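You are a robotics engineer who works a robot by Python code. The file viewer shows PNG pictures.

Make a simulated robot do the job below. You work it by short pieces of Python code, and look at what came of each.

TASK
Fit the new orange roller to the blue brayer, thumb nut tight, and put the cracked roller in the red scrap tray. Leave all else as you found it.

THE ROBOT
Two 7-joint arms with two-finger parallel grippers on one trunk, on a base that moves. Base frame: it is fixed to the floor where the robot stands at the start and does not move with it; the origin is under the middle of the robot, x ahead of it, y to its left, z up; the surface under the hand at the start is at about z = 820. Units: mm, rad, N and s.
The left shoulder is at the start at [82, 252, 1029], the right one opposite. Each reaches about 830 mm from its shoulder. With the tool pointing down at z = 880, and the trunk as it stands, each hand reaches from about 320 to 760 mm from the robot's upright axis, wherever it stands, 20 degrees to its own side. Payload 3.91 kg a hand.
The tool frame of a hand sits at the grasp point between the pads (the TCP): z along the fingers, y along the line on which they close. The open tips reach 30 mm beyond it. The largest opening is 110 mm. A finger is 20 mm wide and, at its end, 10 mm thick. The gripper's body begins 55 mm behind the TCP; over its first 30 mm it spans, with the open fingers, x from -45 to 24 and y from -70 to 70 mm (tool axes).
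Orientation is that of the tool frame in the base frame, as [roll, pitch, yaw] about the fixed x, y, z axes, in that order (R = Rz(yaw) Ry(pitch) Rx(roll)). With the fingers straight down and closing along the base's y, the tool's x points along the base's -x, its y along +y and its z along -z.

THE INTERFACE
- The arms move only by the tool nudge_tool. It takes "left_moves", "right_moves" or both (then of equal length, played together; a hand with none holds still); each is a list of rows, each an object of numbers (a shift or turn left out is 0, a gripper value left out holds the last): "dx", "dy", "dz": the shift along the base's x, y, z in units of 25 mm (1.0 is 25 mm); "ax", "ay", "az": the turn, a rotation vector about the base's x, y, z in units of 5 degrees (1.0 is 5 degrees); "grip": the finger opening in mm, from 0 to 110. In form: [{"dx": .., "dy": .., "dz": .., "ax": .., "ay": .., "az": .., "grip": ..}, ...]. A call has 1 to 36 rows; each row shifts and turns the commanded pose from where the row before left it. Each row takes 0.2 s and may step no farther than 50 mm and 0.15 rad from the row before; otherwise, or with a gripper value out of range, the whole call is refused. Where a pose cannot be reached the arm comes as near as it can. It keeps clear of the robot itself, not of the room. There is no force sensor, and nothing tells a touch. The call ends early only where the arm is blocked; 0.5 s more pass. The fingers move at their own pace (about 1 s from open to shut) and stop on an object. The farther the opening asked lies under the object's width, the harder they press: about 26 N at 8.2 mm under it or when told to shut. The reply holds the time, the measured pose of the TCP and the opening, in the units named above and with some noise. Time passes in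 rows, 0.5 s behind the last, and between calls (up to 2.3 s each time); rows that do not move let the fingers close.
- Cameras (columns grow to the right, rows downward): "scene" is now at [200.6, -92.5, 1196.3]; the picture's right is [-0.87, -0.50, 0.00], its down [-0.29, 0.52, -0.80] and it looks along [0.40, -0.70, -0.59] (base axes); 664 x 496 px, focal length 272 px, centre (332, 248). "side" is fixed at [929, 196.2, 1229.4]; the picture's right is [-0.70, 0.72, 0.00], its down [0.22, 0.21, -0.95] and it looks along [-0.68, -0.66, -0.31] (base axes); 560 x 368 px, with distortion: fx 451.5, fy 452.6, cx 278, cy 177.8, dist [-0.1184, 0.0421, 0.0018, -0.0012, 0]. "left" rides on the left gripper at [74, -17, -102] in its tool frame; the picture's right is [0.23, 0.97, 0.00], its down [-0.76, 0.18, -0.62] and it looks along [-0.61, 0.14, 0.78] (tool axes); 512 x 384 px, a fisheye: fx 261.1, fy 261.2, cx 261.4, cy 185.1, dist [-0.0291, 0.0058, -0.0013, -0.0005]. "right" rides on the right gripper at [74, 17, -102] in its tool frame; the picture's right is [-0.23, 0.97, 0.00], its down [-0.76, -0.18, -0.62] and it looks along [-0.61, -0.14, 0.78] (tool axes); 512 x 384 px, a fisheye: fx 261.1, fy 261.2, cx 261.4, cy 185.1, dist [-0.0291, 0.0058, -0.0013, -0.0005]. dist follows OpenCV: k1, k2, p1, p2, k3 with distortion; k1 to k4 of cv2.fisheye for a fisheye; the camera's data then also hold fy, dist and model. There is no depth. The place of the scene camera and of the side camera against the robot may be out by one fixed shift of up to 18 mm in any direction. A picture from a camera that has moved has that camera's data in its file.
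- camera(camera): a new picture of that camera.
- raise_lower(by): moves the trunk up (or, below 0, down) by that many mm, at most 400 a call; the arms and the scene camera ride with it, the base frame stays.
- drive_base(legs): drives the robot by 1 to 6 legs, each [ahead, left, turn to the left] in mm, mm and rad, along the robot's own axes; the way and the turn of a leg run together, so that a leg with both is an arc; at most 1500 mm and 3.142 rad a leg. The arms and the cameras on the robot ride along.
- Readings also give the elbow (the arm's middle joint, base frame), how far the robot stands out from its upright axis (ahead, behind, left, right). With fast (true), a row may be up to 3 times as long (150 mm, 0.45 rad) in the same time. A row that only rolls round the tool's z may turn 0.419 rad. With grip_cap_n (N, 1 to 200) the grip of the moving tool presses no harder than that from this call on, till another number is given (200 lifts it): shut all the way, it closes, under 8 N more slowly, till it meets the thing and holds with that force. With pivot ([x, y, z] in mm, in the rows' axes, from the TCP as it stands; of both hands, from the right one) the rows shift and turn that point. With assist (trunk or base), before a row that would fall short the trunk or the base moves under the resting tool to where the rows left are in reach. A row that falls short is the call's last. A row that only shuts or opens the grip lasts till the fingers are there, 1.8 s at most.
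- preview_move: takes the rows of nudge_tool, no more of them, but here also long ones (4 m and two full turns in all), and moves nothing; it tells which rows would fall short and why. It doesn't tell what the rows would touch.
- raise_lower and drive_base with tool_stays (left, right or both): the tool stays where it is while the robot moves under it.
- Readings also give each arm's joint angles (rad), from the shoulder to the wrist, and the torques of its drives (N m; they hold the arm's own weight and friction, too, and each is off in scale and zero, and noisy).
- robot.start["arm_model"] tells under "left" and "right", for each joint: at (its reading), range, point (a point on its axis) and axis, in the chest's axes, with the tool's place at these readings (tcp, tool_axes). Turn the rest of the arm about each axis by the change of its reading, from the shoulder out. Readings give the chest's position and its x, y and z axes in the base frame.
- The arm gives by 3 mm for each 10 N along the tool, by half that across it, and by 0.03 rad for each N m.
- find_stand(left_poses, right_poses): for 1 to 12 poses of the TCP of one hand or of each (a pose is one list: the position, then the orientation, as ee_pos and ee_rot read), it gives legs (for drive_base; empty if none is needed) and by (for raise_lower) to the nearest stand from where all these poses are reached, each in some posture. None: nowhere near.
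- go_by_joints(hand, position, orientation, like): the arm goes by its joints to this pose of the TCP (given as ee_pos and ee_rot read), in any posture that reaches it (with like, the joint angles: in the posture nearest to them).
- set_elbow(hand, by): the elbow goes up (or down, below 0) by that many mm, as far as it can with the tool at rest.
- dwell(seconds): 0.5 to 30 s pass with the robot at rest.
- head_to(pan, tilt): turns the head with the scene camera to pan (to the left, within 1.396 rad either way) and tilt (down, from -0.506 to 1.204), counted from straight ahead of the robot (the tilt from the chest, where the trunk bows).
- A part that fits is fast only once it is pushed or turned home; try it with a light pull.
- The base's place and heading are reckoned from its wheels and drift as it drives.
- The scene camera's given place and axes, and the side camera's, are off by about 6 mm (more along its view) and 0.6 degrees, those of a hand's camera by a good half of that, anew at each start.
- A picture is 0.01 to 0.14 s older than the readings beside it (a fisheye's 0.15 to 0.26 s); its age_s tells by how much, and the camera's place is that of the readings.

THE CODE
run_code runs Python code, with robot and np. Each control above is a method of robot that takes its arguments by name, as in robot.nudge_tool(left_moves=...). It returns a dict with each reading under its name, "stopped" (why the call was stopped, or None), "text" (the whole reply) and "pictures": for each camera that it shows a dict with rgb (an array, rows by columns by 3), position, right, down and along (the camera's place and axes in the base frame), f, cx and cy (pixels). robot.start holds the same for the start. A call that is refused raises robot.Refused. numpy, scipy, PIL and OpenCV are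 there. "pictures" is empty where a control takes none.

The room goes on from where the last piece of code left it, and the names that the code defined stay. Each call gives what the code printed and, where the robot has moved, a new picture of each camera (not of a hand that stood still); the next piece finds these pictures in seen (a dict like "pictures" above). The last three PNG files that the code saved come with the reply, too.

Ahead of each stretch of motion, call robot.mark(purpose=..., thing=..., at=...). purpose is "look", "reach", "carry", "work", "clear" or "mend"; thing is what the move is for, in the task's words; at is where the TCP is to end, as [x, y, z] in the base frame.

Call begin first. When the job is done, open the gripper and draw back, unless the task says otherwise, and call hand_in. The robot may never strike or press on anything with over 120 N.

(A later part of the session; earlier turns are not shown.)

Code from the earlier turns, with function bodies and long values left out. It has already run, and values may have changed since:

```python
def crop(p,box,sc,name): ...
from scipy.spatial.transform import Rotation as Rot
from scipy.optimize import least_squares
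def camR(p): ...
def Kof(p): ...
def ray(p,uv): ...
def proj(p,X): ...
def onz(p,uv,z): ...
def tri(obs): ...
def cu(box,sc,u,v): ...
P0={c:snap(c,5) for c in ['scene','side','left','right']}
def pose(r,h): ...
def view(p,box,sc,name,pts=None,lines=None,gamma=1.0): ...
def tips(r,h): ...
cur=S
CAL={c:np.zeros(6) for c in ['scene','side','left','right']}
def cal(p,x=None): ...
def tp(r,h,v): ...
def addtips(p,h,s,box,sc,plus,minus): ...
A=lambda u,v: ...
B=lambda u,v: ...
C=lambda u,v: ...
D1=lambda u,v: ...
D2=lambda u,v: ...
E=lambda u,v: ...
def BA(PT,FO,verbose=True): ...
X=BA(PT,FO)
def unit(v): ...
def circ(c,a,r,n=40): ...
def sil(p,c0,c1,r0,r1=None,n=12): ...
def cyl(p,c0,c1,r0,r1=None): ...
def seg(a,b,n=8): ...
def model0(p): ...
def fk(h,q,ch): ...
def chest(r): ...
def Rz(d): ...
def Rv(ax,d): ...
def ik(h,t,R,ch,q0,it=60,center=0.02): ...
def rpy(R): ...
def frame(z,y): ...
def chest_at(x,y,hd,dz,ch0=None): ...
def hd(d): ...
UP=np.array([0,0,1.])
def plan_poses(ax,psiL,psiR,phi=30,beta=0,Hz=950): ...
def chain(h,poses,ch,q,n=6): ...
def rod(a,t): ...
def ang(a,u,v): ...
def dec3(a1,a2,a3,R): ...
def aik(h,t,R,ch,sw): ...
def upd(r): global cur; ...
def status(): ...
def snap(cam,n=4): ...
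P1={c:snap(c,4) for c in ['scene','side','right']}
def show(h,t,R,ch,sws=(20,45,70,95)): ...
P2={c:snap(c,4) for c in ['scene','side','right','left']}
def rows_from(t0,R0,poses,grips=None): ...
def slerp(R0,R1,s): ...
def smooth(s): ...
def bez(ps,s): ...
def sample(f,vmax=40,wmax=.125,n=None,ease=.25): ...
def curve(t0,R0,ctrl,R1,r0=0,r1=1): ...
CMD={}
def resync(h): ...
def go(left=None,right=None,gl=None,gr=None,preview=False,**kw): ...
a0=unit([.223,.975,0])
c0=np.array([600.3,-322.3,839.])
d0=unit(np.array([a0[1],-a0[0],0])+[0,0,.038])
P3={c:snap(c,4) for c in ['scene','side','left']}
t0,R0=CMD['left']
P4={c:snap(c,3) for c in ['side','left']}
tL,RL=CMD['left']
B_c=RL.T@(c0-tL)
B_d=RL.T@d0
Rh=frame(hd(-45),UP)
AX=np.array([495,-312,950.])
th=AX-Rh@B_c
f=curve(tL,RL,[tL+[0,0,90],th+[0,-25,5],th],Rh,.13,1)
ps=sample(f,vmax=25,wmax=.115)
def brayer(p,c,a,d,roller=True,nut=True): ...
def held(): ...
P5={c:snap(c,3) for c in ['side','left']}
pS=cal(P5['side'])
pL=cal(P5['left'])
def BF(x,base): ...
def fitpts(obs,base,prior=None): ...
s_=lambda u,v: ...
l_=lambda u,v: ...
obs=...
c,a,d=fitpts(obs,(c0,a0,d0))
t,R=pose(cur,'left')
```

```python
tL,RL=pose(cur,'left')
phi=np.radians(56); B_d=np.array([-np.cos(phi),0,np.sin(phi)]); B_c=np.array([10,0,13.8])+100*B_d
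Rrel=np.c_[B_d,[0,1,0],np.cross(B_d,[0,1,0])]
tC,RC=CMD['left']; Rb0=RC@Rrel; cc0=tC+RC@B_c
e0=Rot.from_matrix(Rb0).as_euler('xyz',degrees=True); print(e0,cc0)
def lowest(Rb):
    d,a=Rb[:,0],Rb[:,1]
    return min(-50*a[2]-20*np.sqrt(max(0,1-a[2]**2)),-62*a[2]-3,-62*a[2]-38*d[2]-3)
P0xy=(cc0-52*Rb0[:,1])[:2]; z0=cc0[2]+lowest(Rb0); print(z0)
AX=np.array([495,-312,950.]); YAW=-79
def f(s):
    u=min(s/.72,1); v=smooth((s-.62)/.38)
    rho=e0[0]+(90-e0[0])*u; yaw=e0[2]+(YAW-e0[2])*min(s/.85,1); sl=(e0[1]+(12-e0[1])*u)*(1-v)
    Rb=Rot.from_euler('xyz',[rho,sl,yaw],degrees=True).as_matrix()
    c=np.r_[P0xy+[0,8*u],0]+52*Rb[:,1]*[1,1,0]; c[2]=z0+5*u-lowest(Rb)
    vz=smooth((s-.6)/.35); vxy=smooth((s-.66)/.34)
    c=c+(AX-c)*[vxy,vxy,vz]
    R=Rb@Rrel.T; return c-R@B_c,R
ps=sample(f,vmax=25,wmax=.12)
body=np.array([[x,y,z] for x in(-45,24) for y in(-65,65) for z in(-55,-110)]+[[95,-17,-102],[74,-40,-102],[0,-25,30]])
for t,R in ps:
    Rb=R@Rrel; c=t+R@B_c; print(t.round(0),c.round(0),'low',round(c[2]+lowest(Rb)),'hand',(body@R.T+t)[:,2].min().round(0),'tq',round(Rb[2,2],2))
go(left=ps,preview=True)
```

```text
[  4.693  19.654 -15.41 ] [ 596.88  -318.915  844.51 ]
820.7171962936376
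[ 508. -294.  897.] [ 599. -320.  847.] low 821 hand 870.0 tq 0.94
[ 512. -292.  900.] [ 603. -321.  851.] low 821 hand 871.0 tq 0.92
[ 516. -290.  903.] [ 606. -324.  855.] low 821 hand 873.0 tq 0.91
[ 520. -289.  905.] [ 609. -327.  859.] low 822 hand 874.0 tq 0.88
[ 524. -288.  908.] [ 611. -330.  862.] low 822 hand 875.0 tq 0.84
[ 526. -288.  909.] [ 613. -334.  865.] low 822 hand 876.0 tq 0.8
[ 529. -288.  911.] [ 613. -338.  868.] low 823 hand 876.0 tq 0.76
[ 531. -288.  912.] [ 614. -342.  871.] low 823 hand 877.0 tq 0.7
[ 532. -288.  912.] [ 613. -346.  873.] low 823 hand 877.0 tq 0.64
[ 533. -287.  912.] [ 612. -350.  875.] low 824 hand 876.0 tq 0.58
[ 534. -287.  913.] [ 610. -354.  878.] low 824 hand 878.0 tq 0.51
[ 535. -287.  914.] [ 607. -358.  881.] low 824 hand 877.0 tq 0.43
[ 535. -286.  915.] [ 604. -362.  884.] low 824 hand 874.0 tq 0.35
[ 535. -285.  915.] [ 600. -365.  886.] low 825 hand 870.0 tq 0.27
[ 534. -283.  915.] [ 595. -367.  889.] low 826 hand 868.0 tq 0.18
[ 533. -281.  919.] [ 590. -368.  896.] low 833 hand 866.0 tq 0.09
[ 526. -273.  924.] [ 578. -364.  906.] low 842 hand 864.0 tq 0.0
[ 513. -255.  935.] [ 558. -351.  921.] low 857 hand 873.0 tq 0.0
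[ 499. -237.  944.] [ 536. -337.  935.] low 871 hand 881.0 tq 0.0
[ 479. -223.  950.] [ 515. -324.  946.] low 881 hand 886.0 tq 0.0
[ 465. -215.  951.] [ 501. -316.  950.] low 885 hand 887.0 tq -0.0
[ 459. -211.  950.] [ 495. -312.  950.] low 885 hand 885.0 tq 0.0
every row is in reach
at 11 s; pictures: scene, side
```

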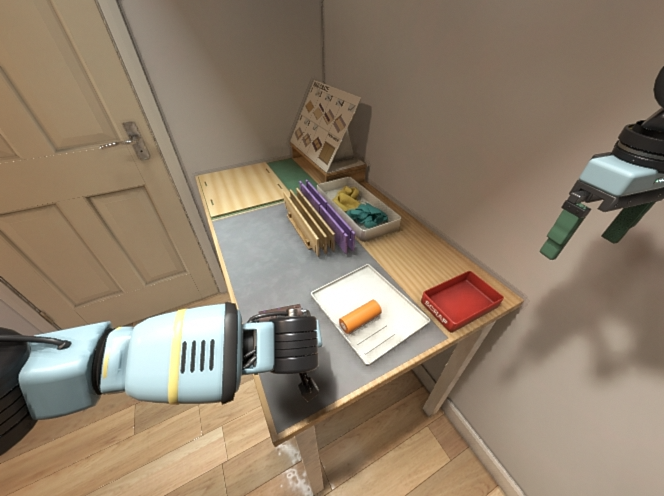

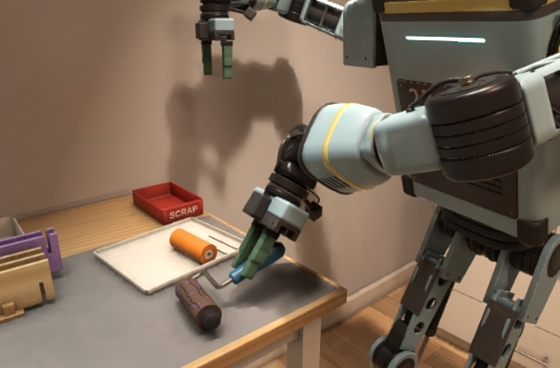

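```python
robot.mark(purpose='carry',thing='blue brayer',at=ps[-1][0].tolist())
go(left=ps); status()
P6={c:snap(c,4) for c in ['side','left','scene','right']}
for n,c,box,sc in [('a.png','scene',(200,230,440,400),5),('b.png','left',(100,0,420,260),3),('c.png','side',(200,130,400,310),6)]:
    p=cal(P6[c]); view(p,box,sc,n,lines=brayer(p,*held()),gamma=.8)
```

```text
left 22 rows; at [ 459.5 -210.6  952.2] err [0.4 0.6 2.2] [ 0.13 -0.03  0.32] grip 24.4 q [ 1.55  0.51 -2.19  2.11 -0.8  -1.38  0.46]
left [ 459.5 -210.6  952.2] z [ 0.711 -0.703 -0.001] y [-0.001 -0.002  1.   ] grip 24.4 
   q [ 1.552  0.506 -2.192  2.112 -0.798 -1.384  0.459] elbow [453.8, 159.1, 1102.5] tq [13.92 -0.14  6.22  4.34 -1.05 -0.87  0.2 ]
right [ 253.9 -680.6 1162.4] z [ 0.004  0.004 -1.   ] y [0.272 0.962 0.005] grip 109.9 
   q [ 0.257  1.834  0.274  1.932  1.901 -1.682  0.421] elbow [-54.7, -697.7, 1307.8] tq [ 7.8  15.76  7.06 -1.16 -0.06  0.02  0.05]
at 16 s; pictures: scene, left, side, a.png, b.png, c.png
```

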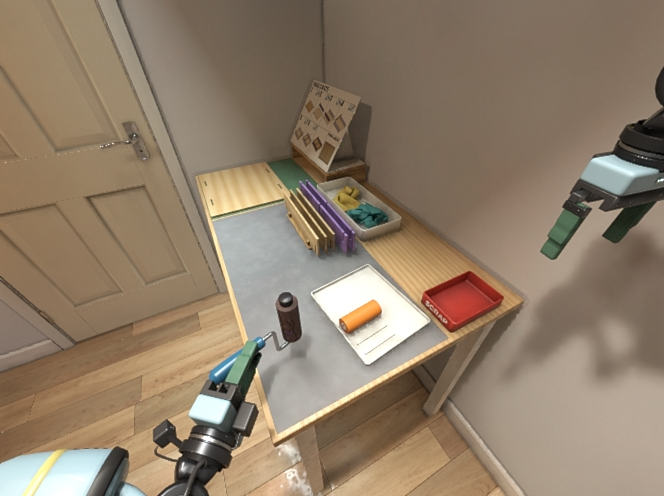

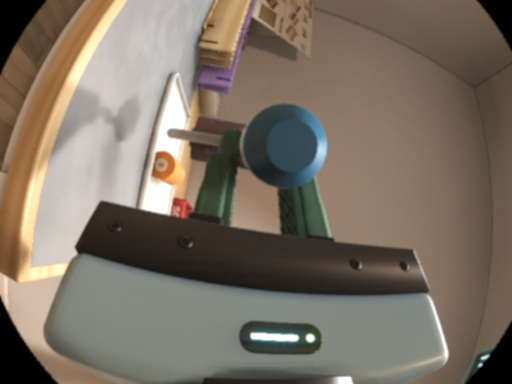

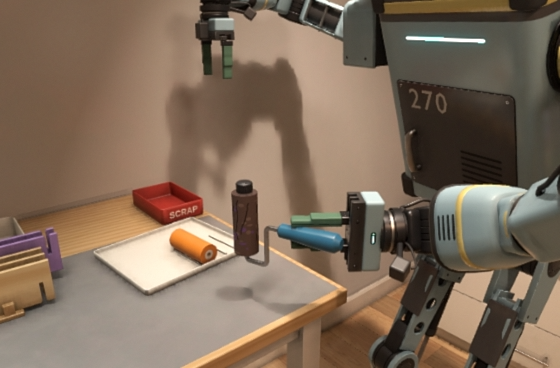

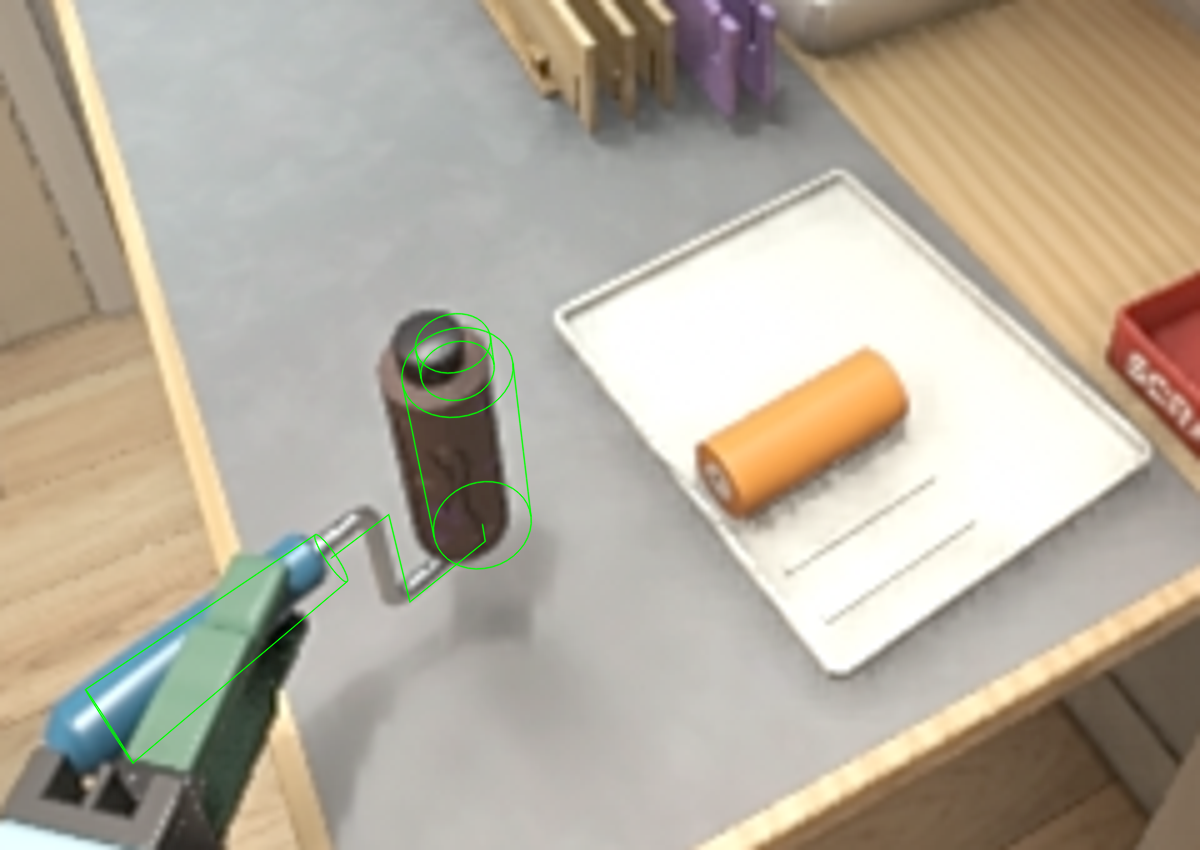

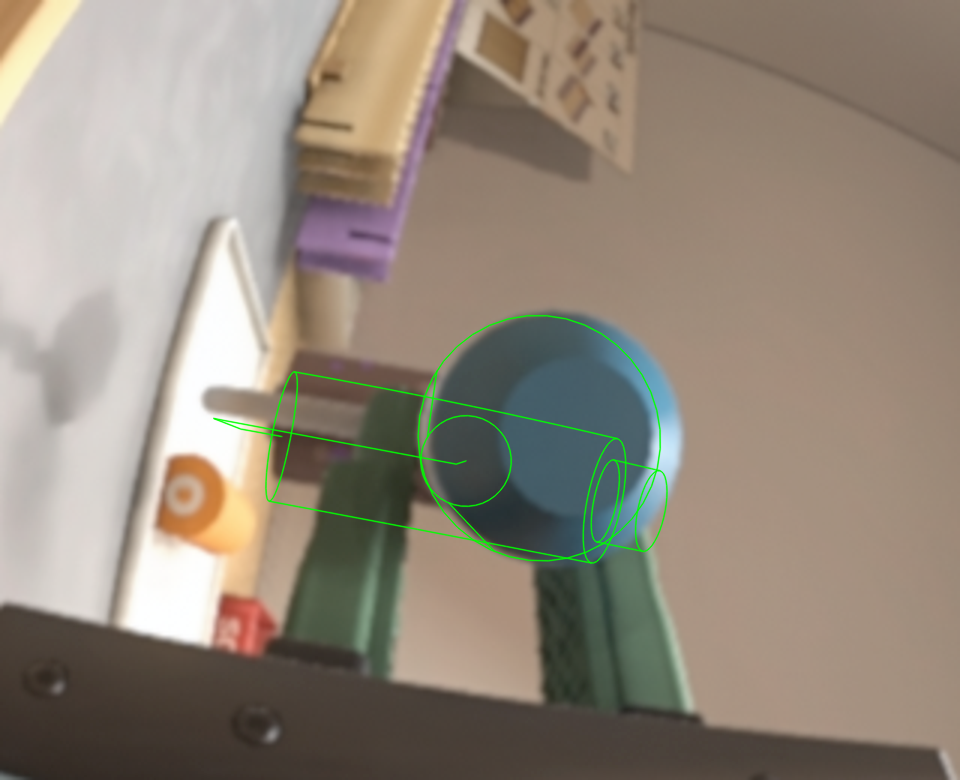

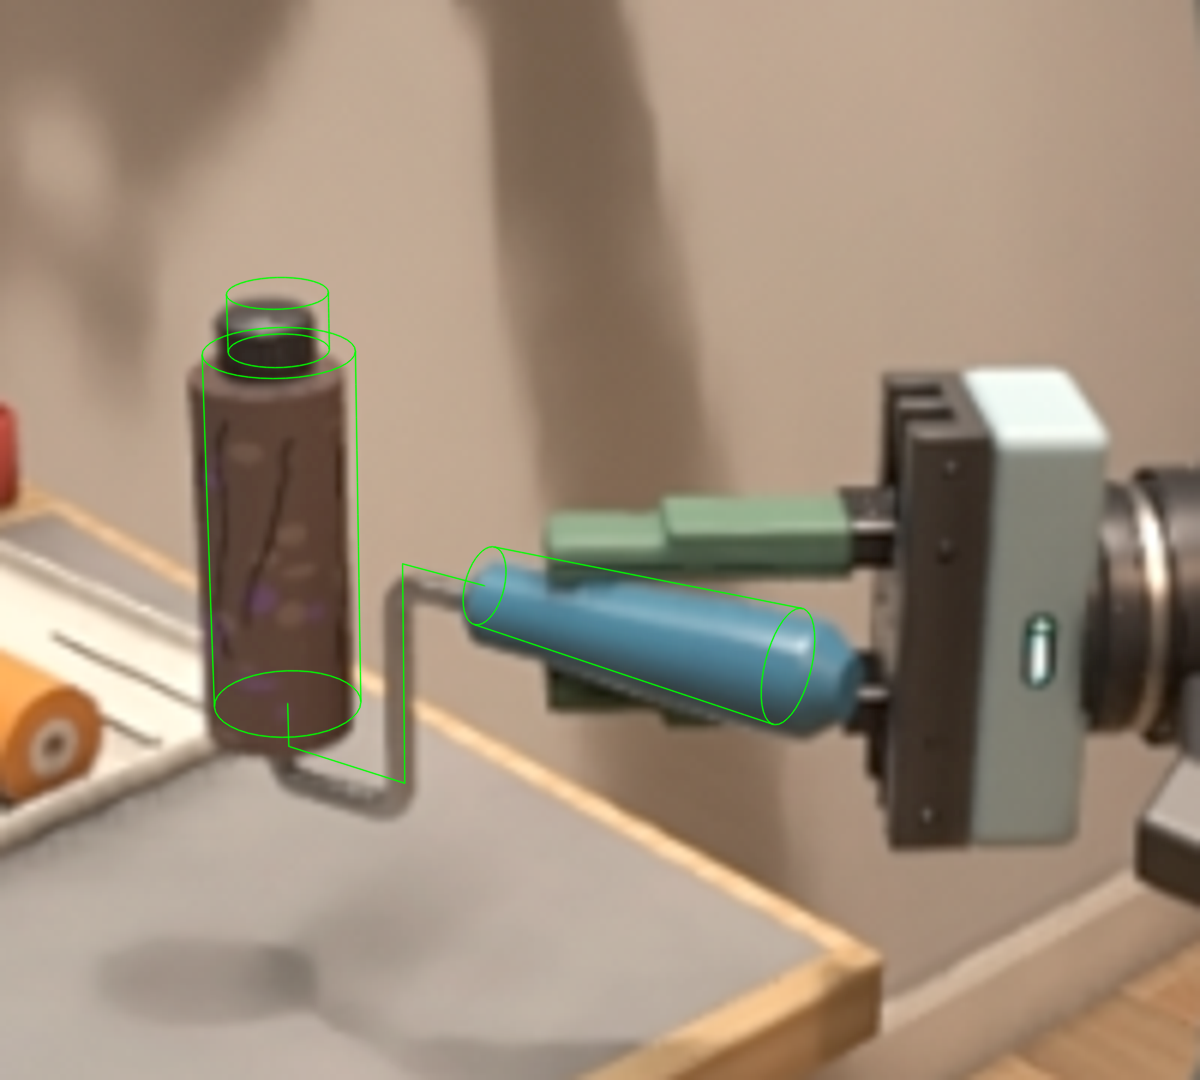

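```python
from scipy.ndimage import map_coordinates, gaussian_filter
e_=lambda u,v:cu((200,230),5,u,v); f_=lambda u,v:cu((150,100),3,u,v)
so=[('tray1',e_(557,318)),('tray2',e_(838,670)),('tray3',e_(1149,455)),('l1a',e_(826,624)),('l1b',e_(974,521)),('l2a',e_(787,575)),('l2b',e_(936,478)),('ohole',e_(717,478)),('sc1',f_(821,579)),('sc3',f_(1058,594)),('sc4',f_(958,514)),('mat1',f_(893,714))]
# scene offset = mount error (camera frame) + fixed shift (robot frame): fit both from P0 and P6
CAL['scene0']=CAL['scene'].copy(); P0['scene']['cam']='scene0'; P1['scene']['cam']='scene0'
x00=CAL['scene0']
def res(x):
    p=cal(P6['scene'],x); r=[]
    for n,uv in so: r+=list((proj(p,X[n])[0]-uv)/.4)
    return np.r_[r,(x[:3]-x00[:3])/8,(x[3:]-x00[3:])/.004]
o=least_squares(res,x00,x_scale='jac'); CAL['scene']=o.x; print(o.x,x00,(o.fun*.4).round(1))
def edges(p,uv,nrm,w=2.5,sig=.5):
    if 'sm' not in p or p.get('sg')!=sig: p['sm']=[gaussian_filter(p['rgb'][...,k].astype(float),sig) for k in range(3)]; p['sg']=sig
    s=np.arange(-w-.5,w+.51,.125); tan=nrm[:,::-1]*[1,-1]; V=0
    for k in(-.7,0,.7):
        q=uv[:,None,:]+s[None,:,None]*nrm[:,None,:]+k*tan[:,None,:]
        V=V+np.stack([map_coordinates(c,[q[...,1],q[...,0]],order=3,mode='nearest') for c in p['sm']],-1)/3
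    G=np.linalg.norm(V[:,8:]-V[:,:-8],axis=-1); ss=s[4:-4]; i=G.argmax(1)
    ok=(i>0)&(i<len(ss)-1)&(uv[:,0]>2)&(uv[:,1]>2)&(uv[:,0]<p['rgb'].shape[1]-3)&(uv[:,1]<p['rgb'].shape[0]-3)
    return uv+ss[i][:,None]*nrm,G.max(1)*ok
def arc(p,c,a,r,d0,d1,n=10):
    a=unit(a); o=p['position']-c; e=unit(o-a*(o@a)); f=np.cross(a,e); t=np.radians(np.linspace(d0,d1,n))
    return c+r*(np.outer(np.cos(t),e)+np.outer(np.sin(t),f))
def efit(fn,x0,prior,ws=(3,2,1.5),gmin=8,sd=.35,verbose=True):
    # fn(x)-> list of (picture, polyline3d); prior(x)-> residuals
    x=np.array(x0,float)
    for w in ws:
        M=[]
        for p,L in fn(x):
            uv=proj(p,L); t=np.gradient(uv,axis=0); t/=np.linalg.norm(t,axis=1)[:,None]; n=t[:,::-1]*[1,-1]
            q,g=edges(p,uv,n,w); M.append((q,n,(g>gmin)*np.minimum(1,g/20)))
        def res(x): return np.concatenate([((proj(p,L)-q)*n).sum(1)*wt/sd for (p,L),(q,n,wt) in zip(fn(x),M)]+[np.array(prior(x),float)])
        o=least_squares(res,x,loss='soft_l1',x_scale='jac'); x=o.x
    if verbose:
        k=0; out=[]
        for q,n,wt in M: r=o.fun[k:k+len(q)][wt>0]*sd; k+=len(q); out.append('%d:%.2f/%.2f'%(len(r),r.mean() if len(r) else 0,r.std() if len(r) else 0))
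        print(' '.join(out)); print('sd',np.sqrt(np.diag(np.linalg.pinv(o.jac.T@o.jac))))
    return x
pS=cal(P6['side']); pC=cal(P6['scene']); pL=cal(P6['left'])
def rollfn(x):
    top=x[:3]; a=unit([x[3],x[4],1]); out=[]
    for p,r in((pS,x[5]),(pC,x[6])):
        for L in sil(p,top-3*a,top-92*a,r,n=16): out.append((p,L))
        out.append((p,arc(p,top-x[7]*a,a,r,-70,70)))
    out.append((pS,arc(pS,top,a,x[5],95,130,4)));out.append((pS,arc(pS,top,a,x[5],-130,-95,4)))
    out.append((pS,arc(pS,top+x[8]*a,a,x[9],100,260,10))); out.append((pC,arc(pC,top+x[8]*a,a,x[9],110,250,10)))
    out.append((pC,arc(pC,top,a,x[6],-60,60,8)))
    return out
x=efit(rollfn,[500,-313,997,.005,-.02,19.7,19.7,100,16,12.7],lambda x:[(x[7]-100)/1,(x[8]-16)/2,(x[9]-12.7)/1]); print(x)
top=x[:3]; aa=unit([x[3],x[4],1])
for n,p,box,sc in [('a.png',pC,(200,270,330,410),8),('c.png',pS,(220,160,380,290),7)]:
    view(p,box,sc,n,lines=cyl(p,top,top-x[7]*aa,19.7)+cyl(p,top,top+x[8]*aa,x[9])+tips(cur,'left'),gamma=.8)
```

```text
[  0.904 -15.177   9.148   0.018   0.003  -0.001] [ -3.059 -16.164   9.37    0.019   0.004  -0.001] [ 0.1 -0.3 -0.3  0.2 -0.5 -0.6  0.2 -0.5  0.3  0.2  0.  -0.2 -0.2  0.   0.   0.7  0.   0.  -0.   0.1  0.  -0.   0.3  0.4  0.2  0.  -0.  -0.1 -0.1 -0.1]
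16:-0.05/0.14 16:-0.08/0.12 10:0.09/0.21 16:0.03/0.10 16:-0.16/0.14 10:-0.21/0.13 4:-0.06/0.05 4:-0.16/0.00 10:-0.09/0.22 10:0.07/0.09 6:-0.20/0.09
sd [0.187 0.172 0.264 0.003 0.003 0.104 0.116 0.36  0.437 0.398]
[ 502.167 -309.338  998.3      0.016   -0.003   19.858   19.36    99.645   15.702   12.334]
at 16 s; pictures: a.png, c.png
```

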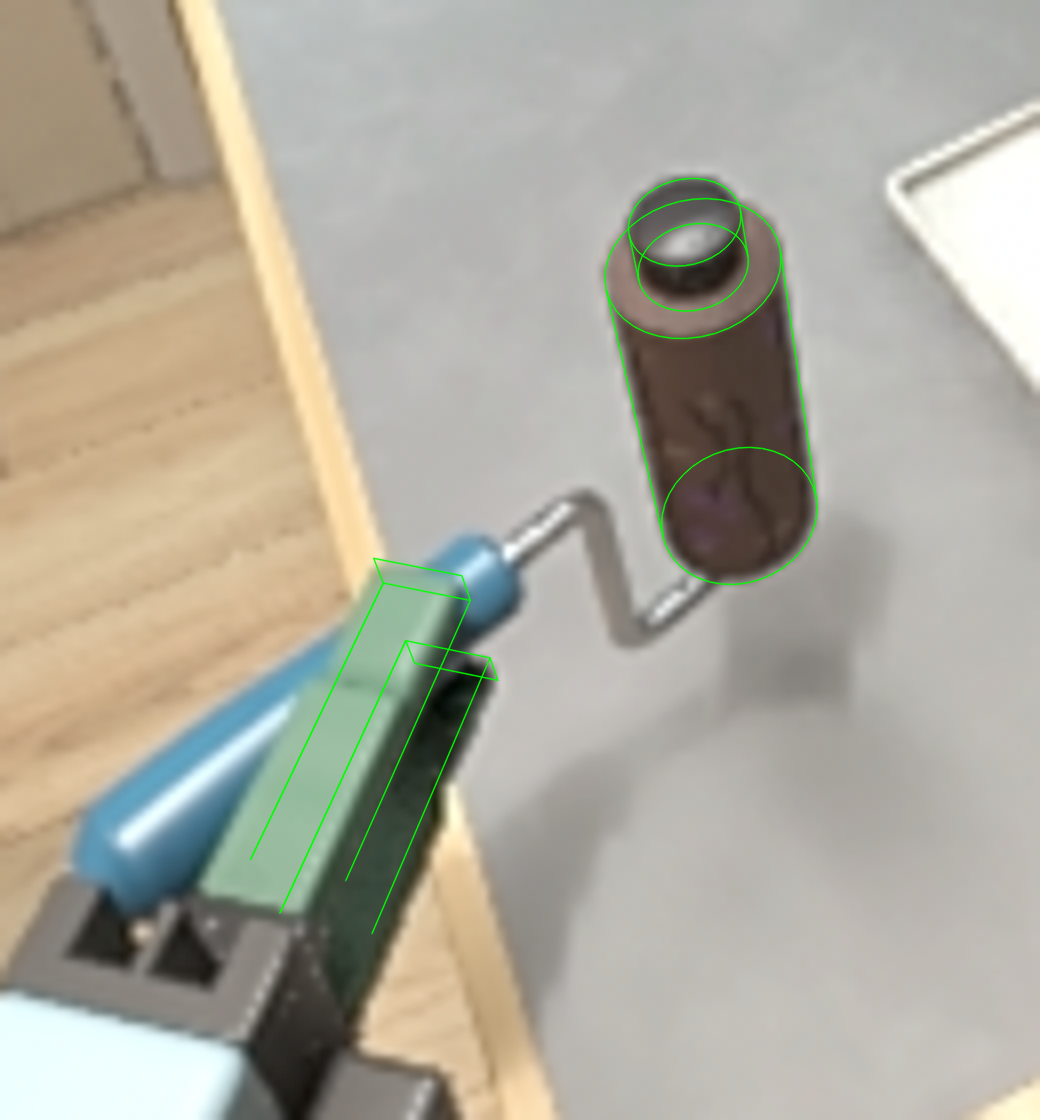

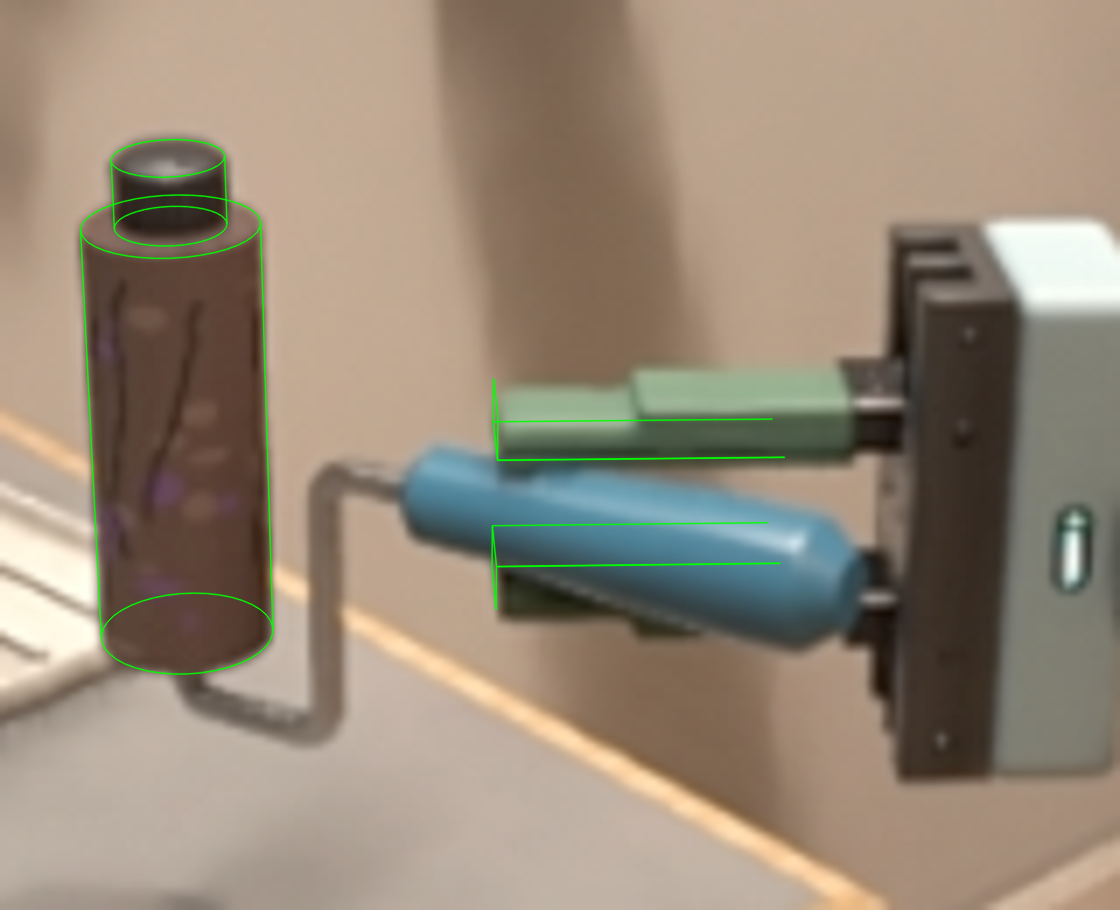

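```python
TOP=top.copy(); AA=aa.copy()
def Rnut(yaw,a=None): 
    a=AA if a is None else a
    return frame(-a,Rz(yaw)@[0,1,0])
ch=chest(cur); Y0=-105
tpre=TOP+AA*105+[-8,-12,0]
sols=[s for s in aik('right',tpre,Rnut(Y0),ch,[80,90,100,110]) if s[2]>0 and s[1][1]<1.57 and s[1][5]<0]
for s in sols: print(s[0],s[1].round(2),round(s[2],2),s[3].round(0))
for s in aik('right',TOP+AA*33,Rnut(Y0),ch,[80,90,100,110]):
    if s[2]>0 and s[1][1]<1.57 and s[1][5]<0: print(s[0],s[1].round(2),round(s[2],2),s[3].round(0))
q1=[s for s in sols if s[0]==100][0][1]; q0=np.array(cur['right_joint angles'])
for s in np.linspace(0,1,9):
    t,R,pts,_=fk('right',q0+(q1-q0)*s,ch); print(t.round(0),R[:,2].round(2),'elbow',pts[3].round(0),'wrist',pts[5].round(0))
```

```text
80 [ 1.87  0.31 -1.34  1.52  1.58 -1.81  2.76] 0.2 [ 295. -543. 1223.]
90 [ 1.99  0.33 -1.51  1.52  1.7  -1.69  2.75] 0.25 [ 290. -547. 1257.]
100 [ 2.12  0.33 -1.68  1.52  1.82 -1.56  2.73] 0.27 [ 285. -544. 1291.]
110 [ 2.24  0.31 -1.85  1.52  1.94 -1.45  2.69] 0.31 [ 279. -536. 1324.]
80 [ 1.76  0.29 -1.4   1.51  1.47 -1.71  2.76] 0.24 [ 298. -535. 1184.]
90 [ 1.88  0.3  -1.57  1.51  1.59 -1.59  2.76] 0.24 [ 298. -538. 1218.]
100 [ 2.    0.29 -1.73  1.51  1.72 -1.46  2.75] 0.25 [ 297. -535. 1253.]
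110 [ 2.12  0.26 -1.9   1.51  1.85 -1.34  2.73] 0.28 [ 296. -527. 1286.]
[ 253. -682. 1163.] [ 0.  0. -1.] elbow [ -53. -698. 1308.] wrist [ 252. -682. 1353.]
[ 253. -691. 1121.] [ 0.08  0.18 -0.98] elbow [ -64. -708. 1246.] wrist [ 238. -726. 1307.]
[ 280. -672. 1079.] [ 0.13  0.35 -0.93] elbow [ -44. -712. 1187.] wrist [ 255. -738. 1255.]
[ 327. -627. 1051.] [ 0.13  0.48 -0.87] elbow [   3. -708. 1143.] wrist [ 303. -718. 1215.]
[ 380. -562. 1042.] [ 0.08  0.56 -0.83] elbow [  68. -697. 1123.] wrist [ 366. -668. 1199.]
[ 427. -487. 1050.] [-0.    0.55 -0.84] elbow [ 140. -675. 1131.] wrist [ 427. -592. 1209.]
[ 459. -414. 1067.] [-0.07  0.45 -0.89] elbow [ 207. -642. 1167.] wrist [ 472. -501. 1236.]
[ 480. -356. 1084.] [-0.08  0.26 -0.96] elbow [ 257. -598. 1223.] wrist [ 495. -406. 1267.]
[ 496. -322. 1103.] [-0.02  0.   -1.  ] elbow [ 285. -544. 1291.] wrist [ 499. -322. 1293.]
at 16 s; pictures: none, as the robot has not moved
```

```python
robot.mark(purpose='reach',thing='thumb nut',at=(TOP+AA*33).tolist())
r=upd(robot.go_by_joints(hand='right',position=tpre.tolist(),orientation=rpy(Rnut(Y0)),like=q1.tolist())); status()
CMD['right']=(tpre,Rnut(Y0))
P7={c:snap(c,4) for c in ['side','scene','right']}
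for n,c,box,sc in [('a.png','right',(180,50,360,230),6),('c.png','side',(190,90,330,290),6)]:
    p=cal(P7[c]); view(p,box,sc,n,lines=cyl(p,TOP,TOP-100*AA,19.7)+cyl(p,TOP+2*AA,TOP+16*AA,12.4)+tips(cur,'right'),gamma=.7)
```

```text
left [ 459.4 -210.8  951.8] z [ 0.709 -0.705 -0.003] y [ 0.001 -0.004  1.   ] grip 24.4 
   q [ 1.548  0.504 -2.194  2.108 -0.798 -1.382  0.463] elbow [448.0, 162.7, 1106.6] tq [15.16 -0.1   6.94  4.56 -1.14 -0.78  0.16]
right [ 496.5 -321.4 1102.7] z [-0.016  0.004 -1.   ] y [ 0.965 -0.261 -0.017] grip 109.9 
   q [ 2.07   0.333 -1.621  1.518  1.777 -1.604  2.74 ] elbow [285.0, -544.9, 1279.3] tq [19.61  1.36  7.74  0.02 -0.07  0.02  0.  ]
at 20 s; pictures: scene, right, side, a.png, c.png
```

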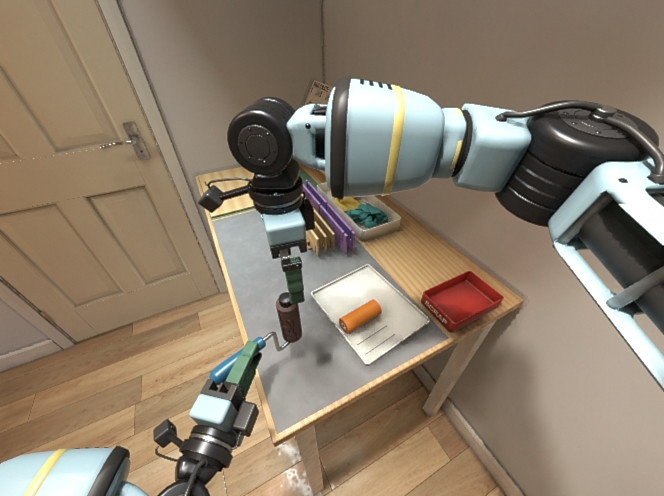

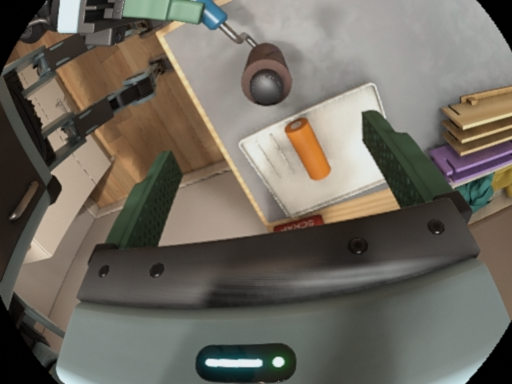

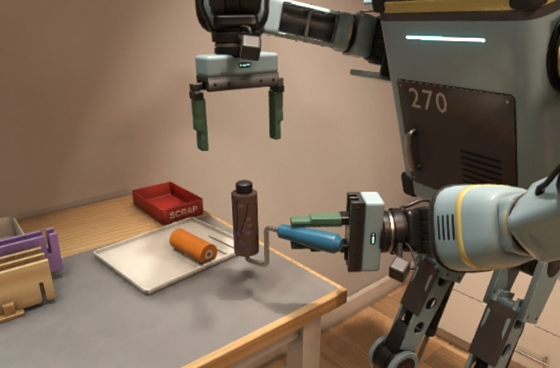

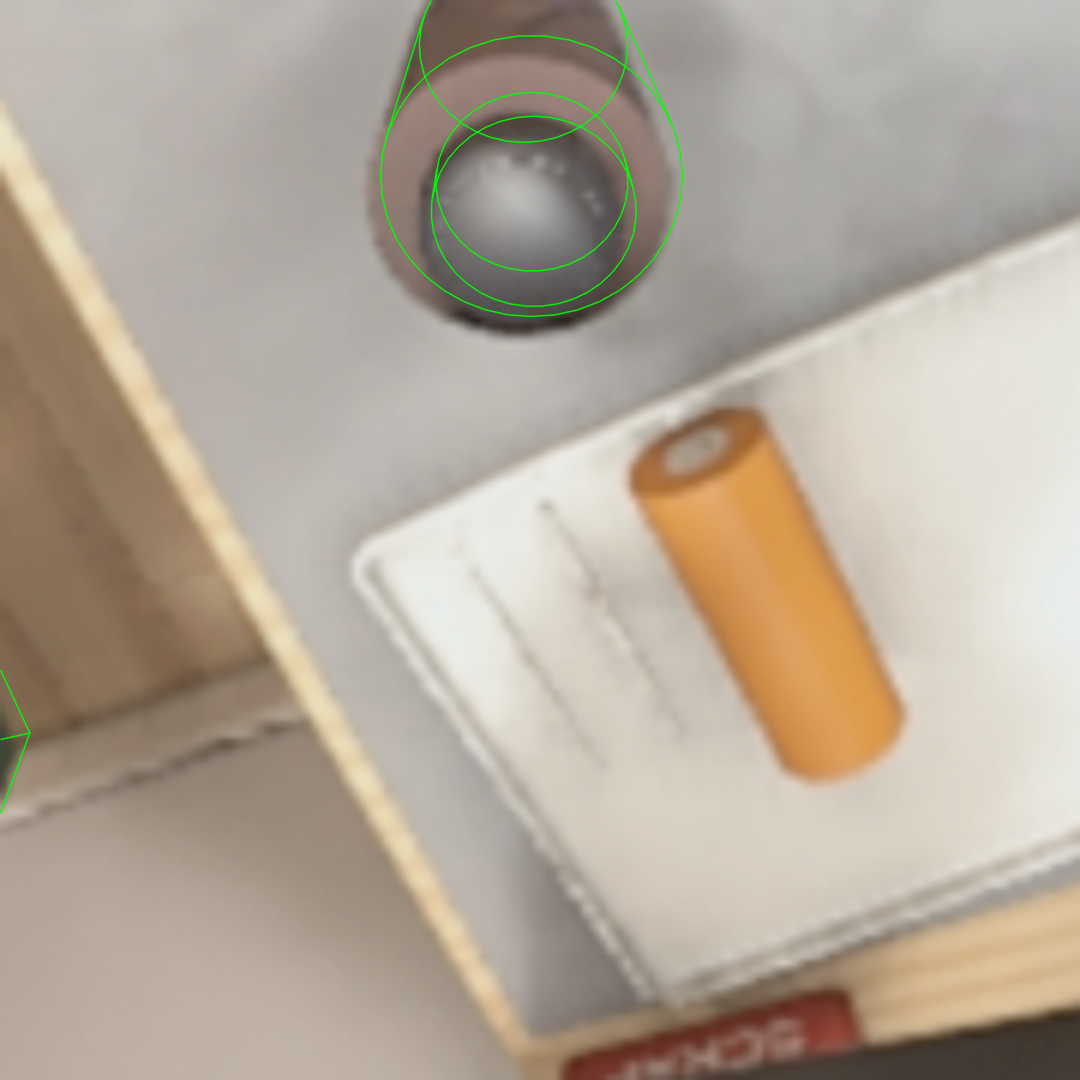

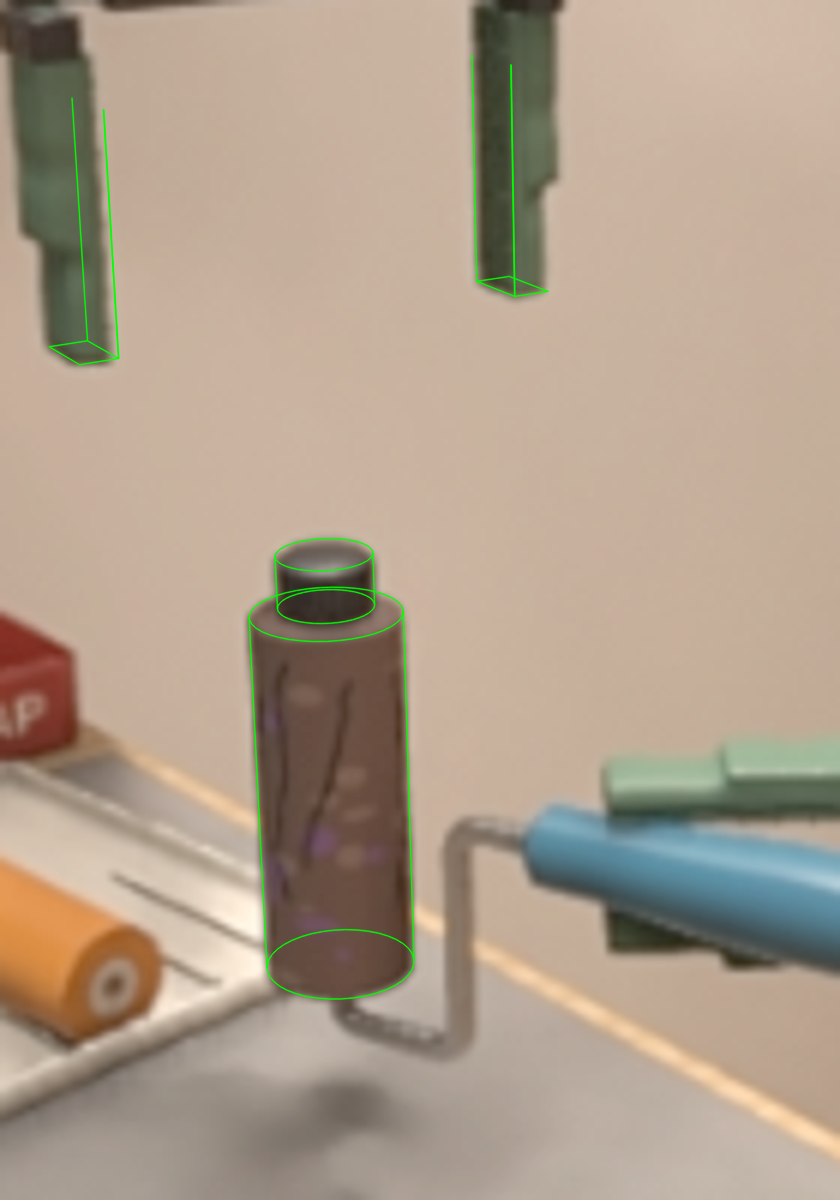

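```python
p=cal(P7['right']); view(p,(150,10,400,240),5,'a.png',pts=np.array(list(X.values())),lines=cyl(p,X['ohole'],X['ohole']+[1.2,-100,0],19.7)+tips(cur,'left'))
p=cal(P7['scene']); view(p,(240,230,340,350),9,'b.png',lines=cyl(p,TOP,TOP-100*AA,19.7)+cyl(p,TOP+2*AA,TOP+16*AA,12.4)+tips(cur,'right'),gamma=.7)
p=cal(P2['right']); view(p,(200,20,510,210),4,'c.png',pts=np.array(list(X.values())),lines=cyl(p,X['ohole'],X['ohole']+[1.2,-100,0],19.7))
print(P7['right']['position'],tp(cur,'right',[74,17,-102]))
for P_ in(P0,P1,P2,P7):
    t,R=pose(P_['right']['read'],'right'); print(R.T@(P_['right']['position']-t),(camR(P_['right'])@R).ravel())
```

```text
[ 533.3 -255.3 1205.4] [ 533.839 -254.833 1204.404]
[  75.254   17.934 -102.511] [-0.229  0.973 -0.002 -0.762 -0.181 -0.623 -0.606 -0.142  0.783]
[  75.089   16.808 -101.632] [-0.227  0.974 -0.002 -0.763 -0.178 -0.622 -0.606 -0.14   0.783]
[  75.233   18.082 -103.144] [-0.228  0.974  0.002 -0.763 -0.178 -0.622 -0.605 -0.143  0.783]
[  73.409   16.585 -102.989] [-0.227  0.974  0.002 -0.762 -0.177 -0.623 -0.607 -0.143  0.782]
at 20 s; pictures: a.png, b.png, c.png
```

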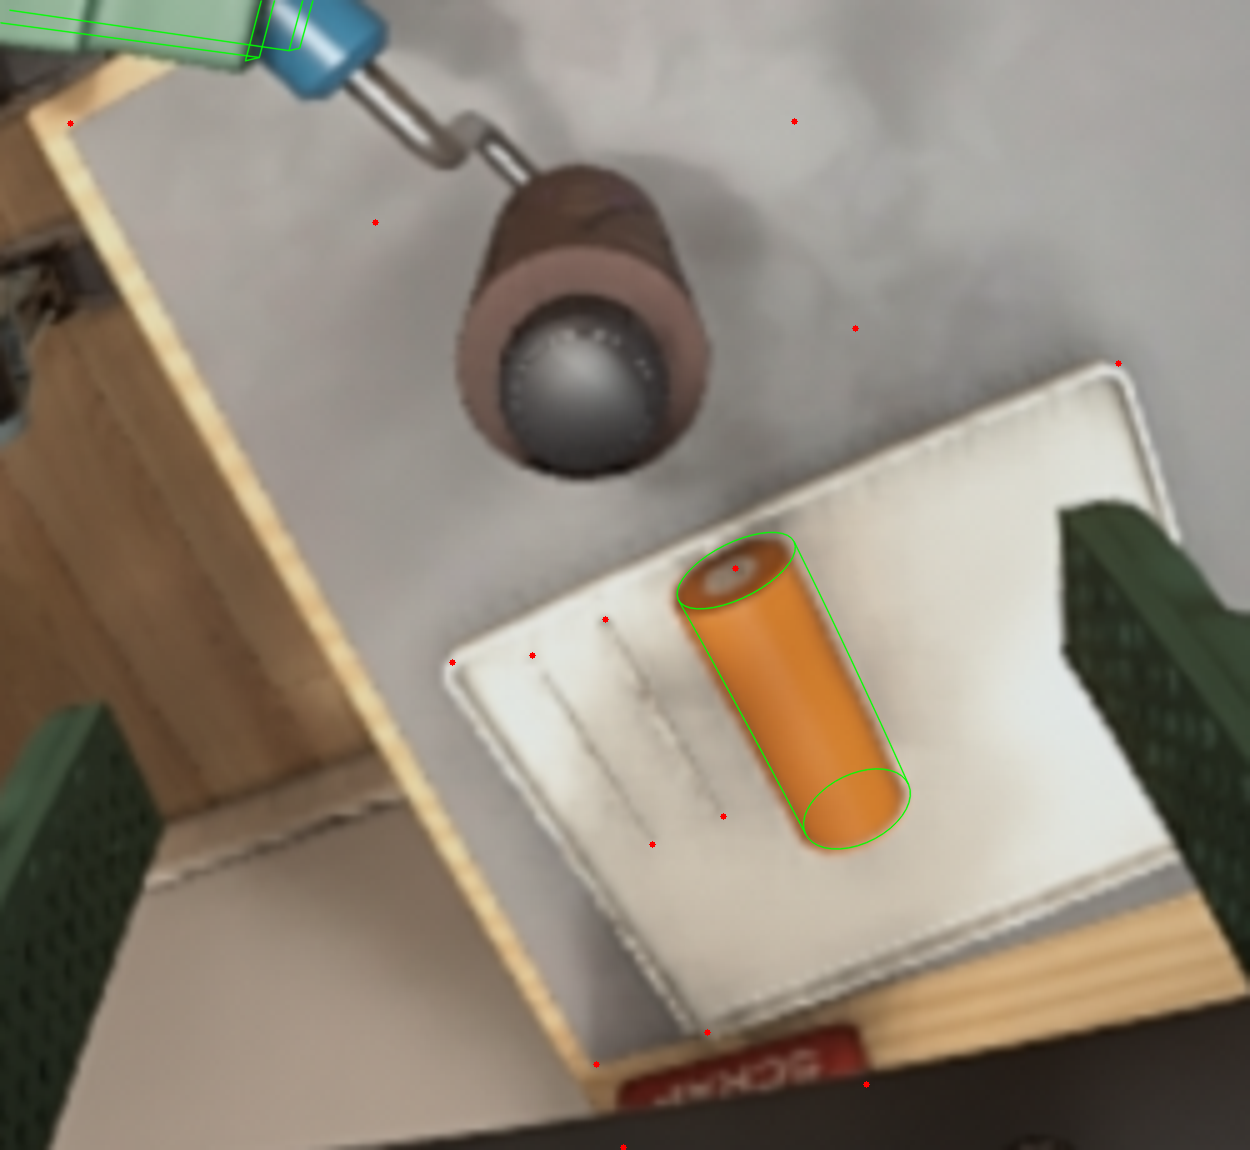

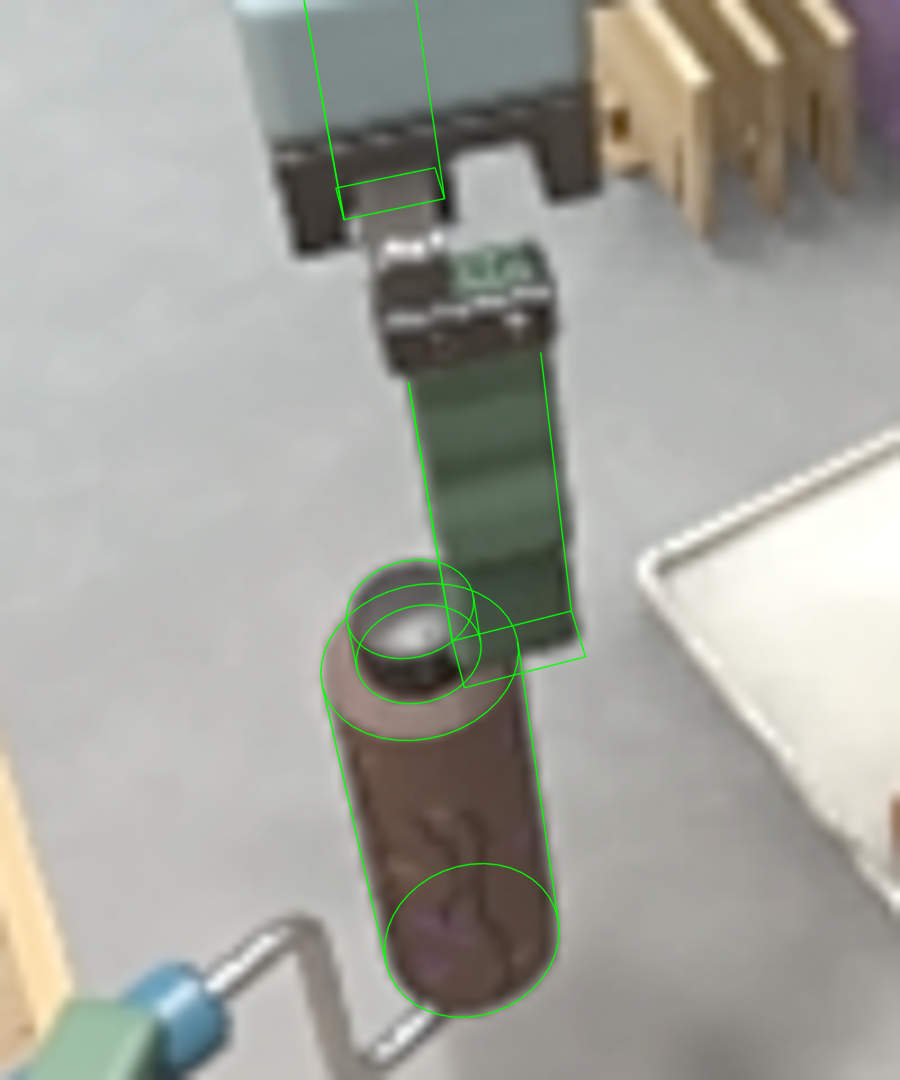

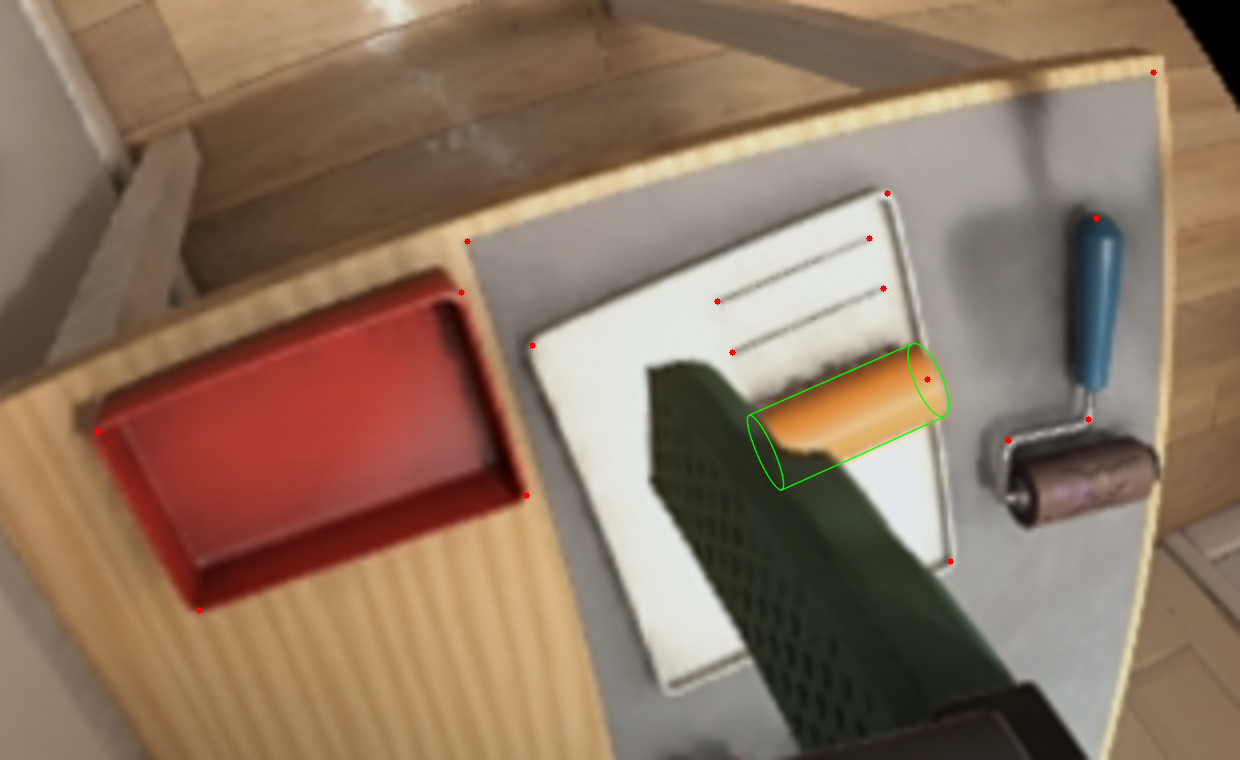

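```python
qs=[robot.camera(camera='right')['pictures']['right'] for _ in range(6)]
print(np.array([np.r_[q['position'],q['along']*1000] for q in qs]))
NOM={}
for h,sg in(('right',1),('left',-1)):
    Rs=[camR(P_[h])@pose(P_[h]['read'],h)[1] for P_ in ((P0,P1,P2,P7) if h=='right' else (P0,P2,P3,P4,P5,P6))]
    u,_,vt=np.linalg.svd(np.mean(Rs,0)); NOM[h]=(np.array([74.,17*sg,-102]),u@vt); print(NOM[h])
def toolpic(p,x=None):
    # the picture with the camera placed in the tool's frame
    q=dict(p); q['position']=NOM[p['cam']][0]; q['right'],q['down'],q['along']=NOM[p['cam']][1]; return cal(q,x)
def tool_of(p):
    R=camR(p).T@NOM[p['cam']][1]; return p['position']-R@NOM[p['cam']][0],R
for P_ in(P0,P1,P2,P7): print(tool_of(P_['right'])[0]-pose(P_['right']['read'],'right')[0])
```

```text
[[ 533.3 -255.3 1205.4 -309.2 -544.9 -779.4]
 [ 533.3 -255.3 1205.4 -309.2 -544.9 -779.4]
 [ 533.3 -255.3 1205.4 -309.2 -544.9 -779.4]
 [ 533.3 -255.3 1205.4 -309.2 -544.9 -779.4]
 [ 533.3 -255.3 1205.4 -309.2 -544.9 -779.4]
 [ 533.3 -255.3 1205.4 -309.2 -544.9 -779.4]]
(array([  74.,   17., -102.]), array([[-0.228,  0.974,  0.   ],
       [-0.762, -0.178, -0.622],
       [-0.606, -0.142,  0.783]]))
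(array([  74.,  -17., -102.]), array([[ 0.227,  0.974,  0.001],
       [-0.762,  0.178, -0.623],
       [-0.607,  0.141,  0.782]]))
[-1.216  0.979  0.531]
[-1.105  0.108 -0.43 ]
[-1.05   1.267  1.082]
[-0.758 -0.506  1.103]
at 20 s; pictures: none, as the robot has not moved
```

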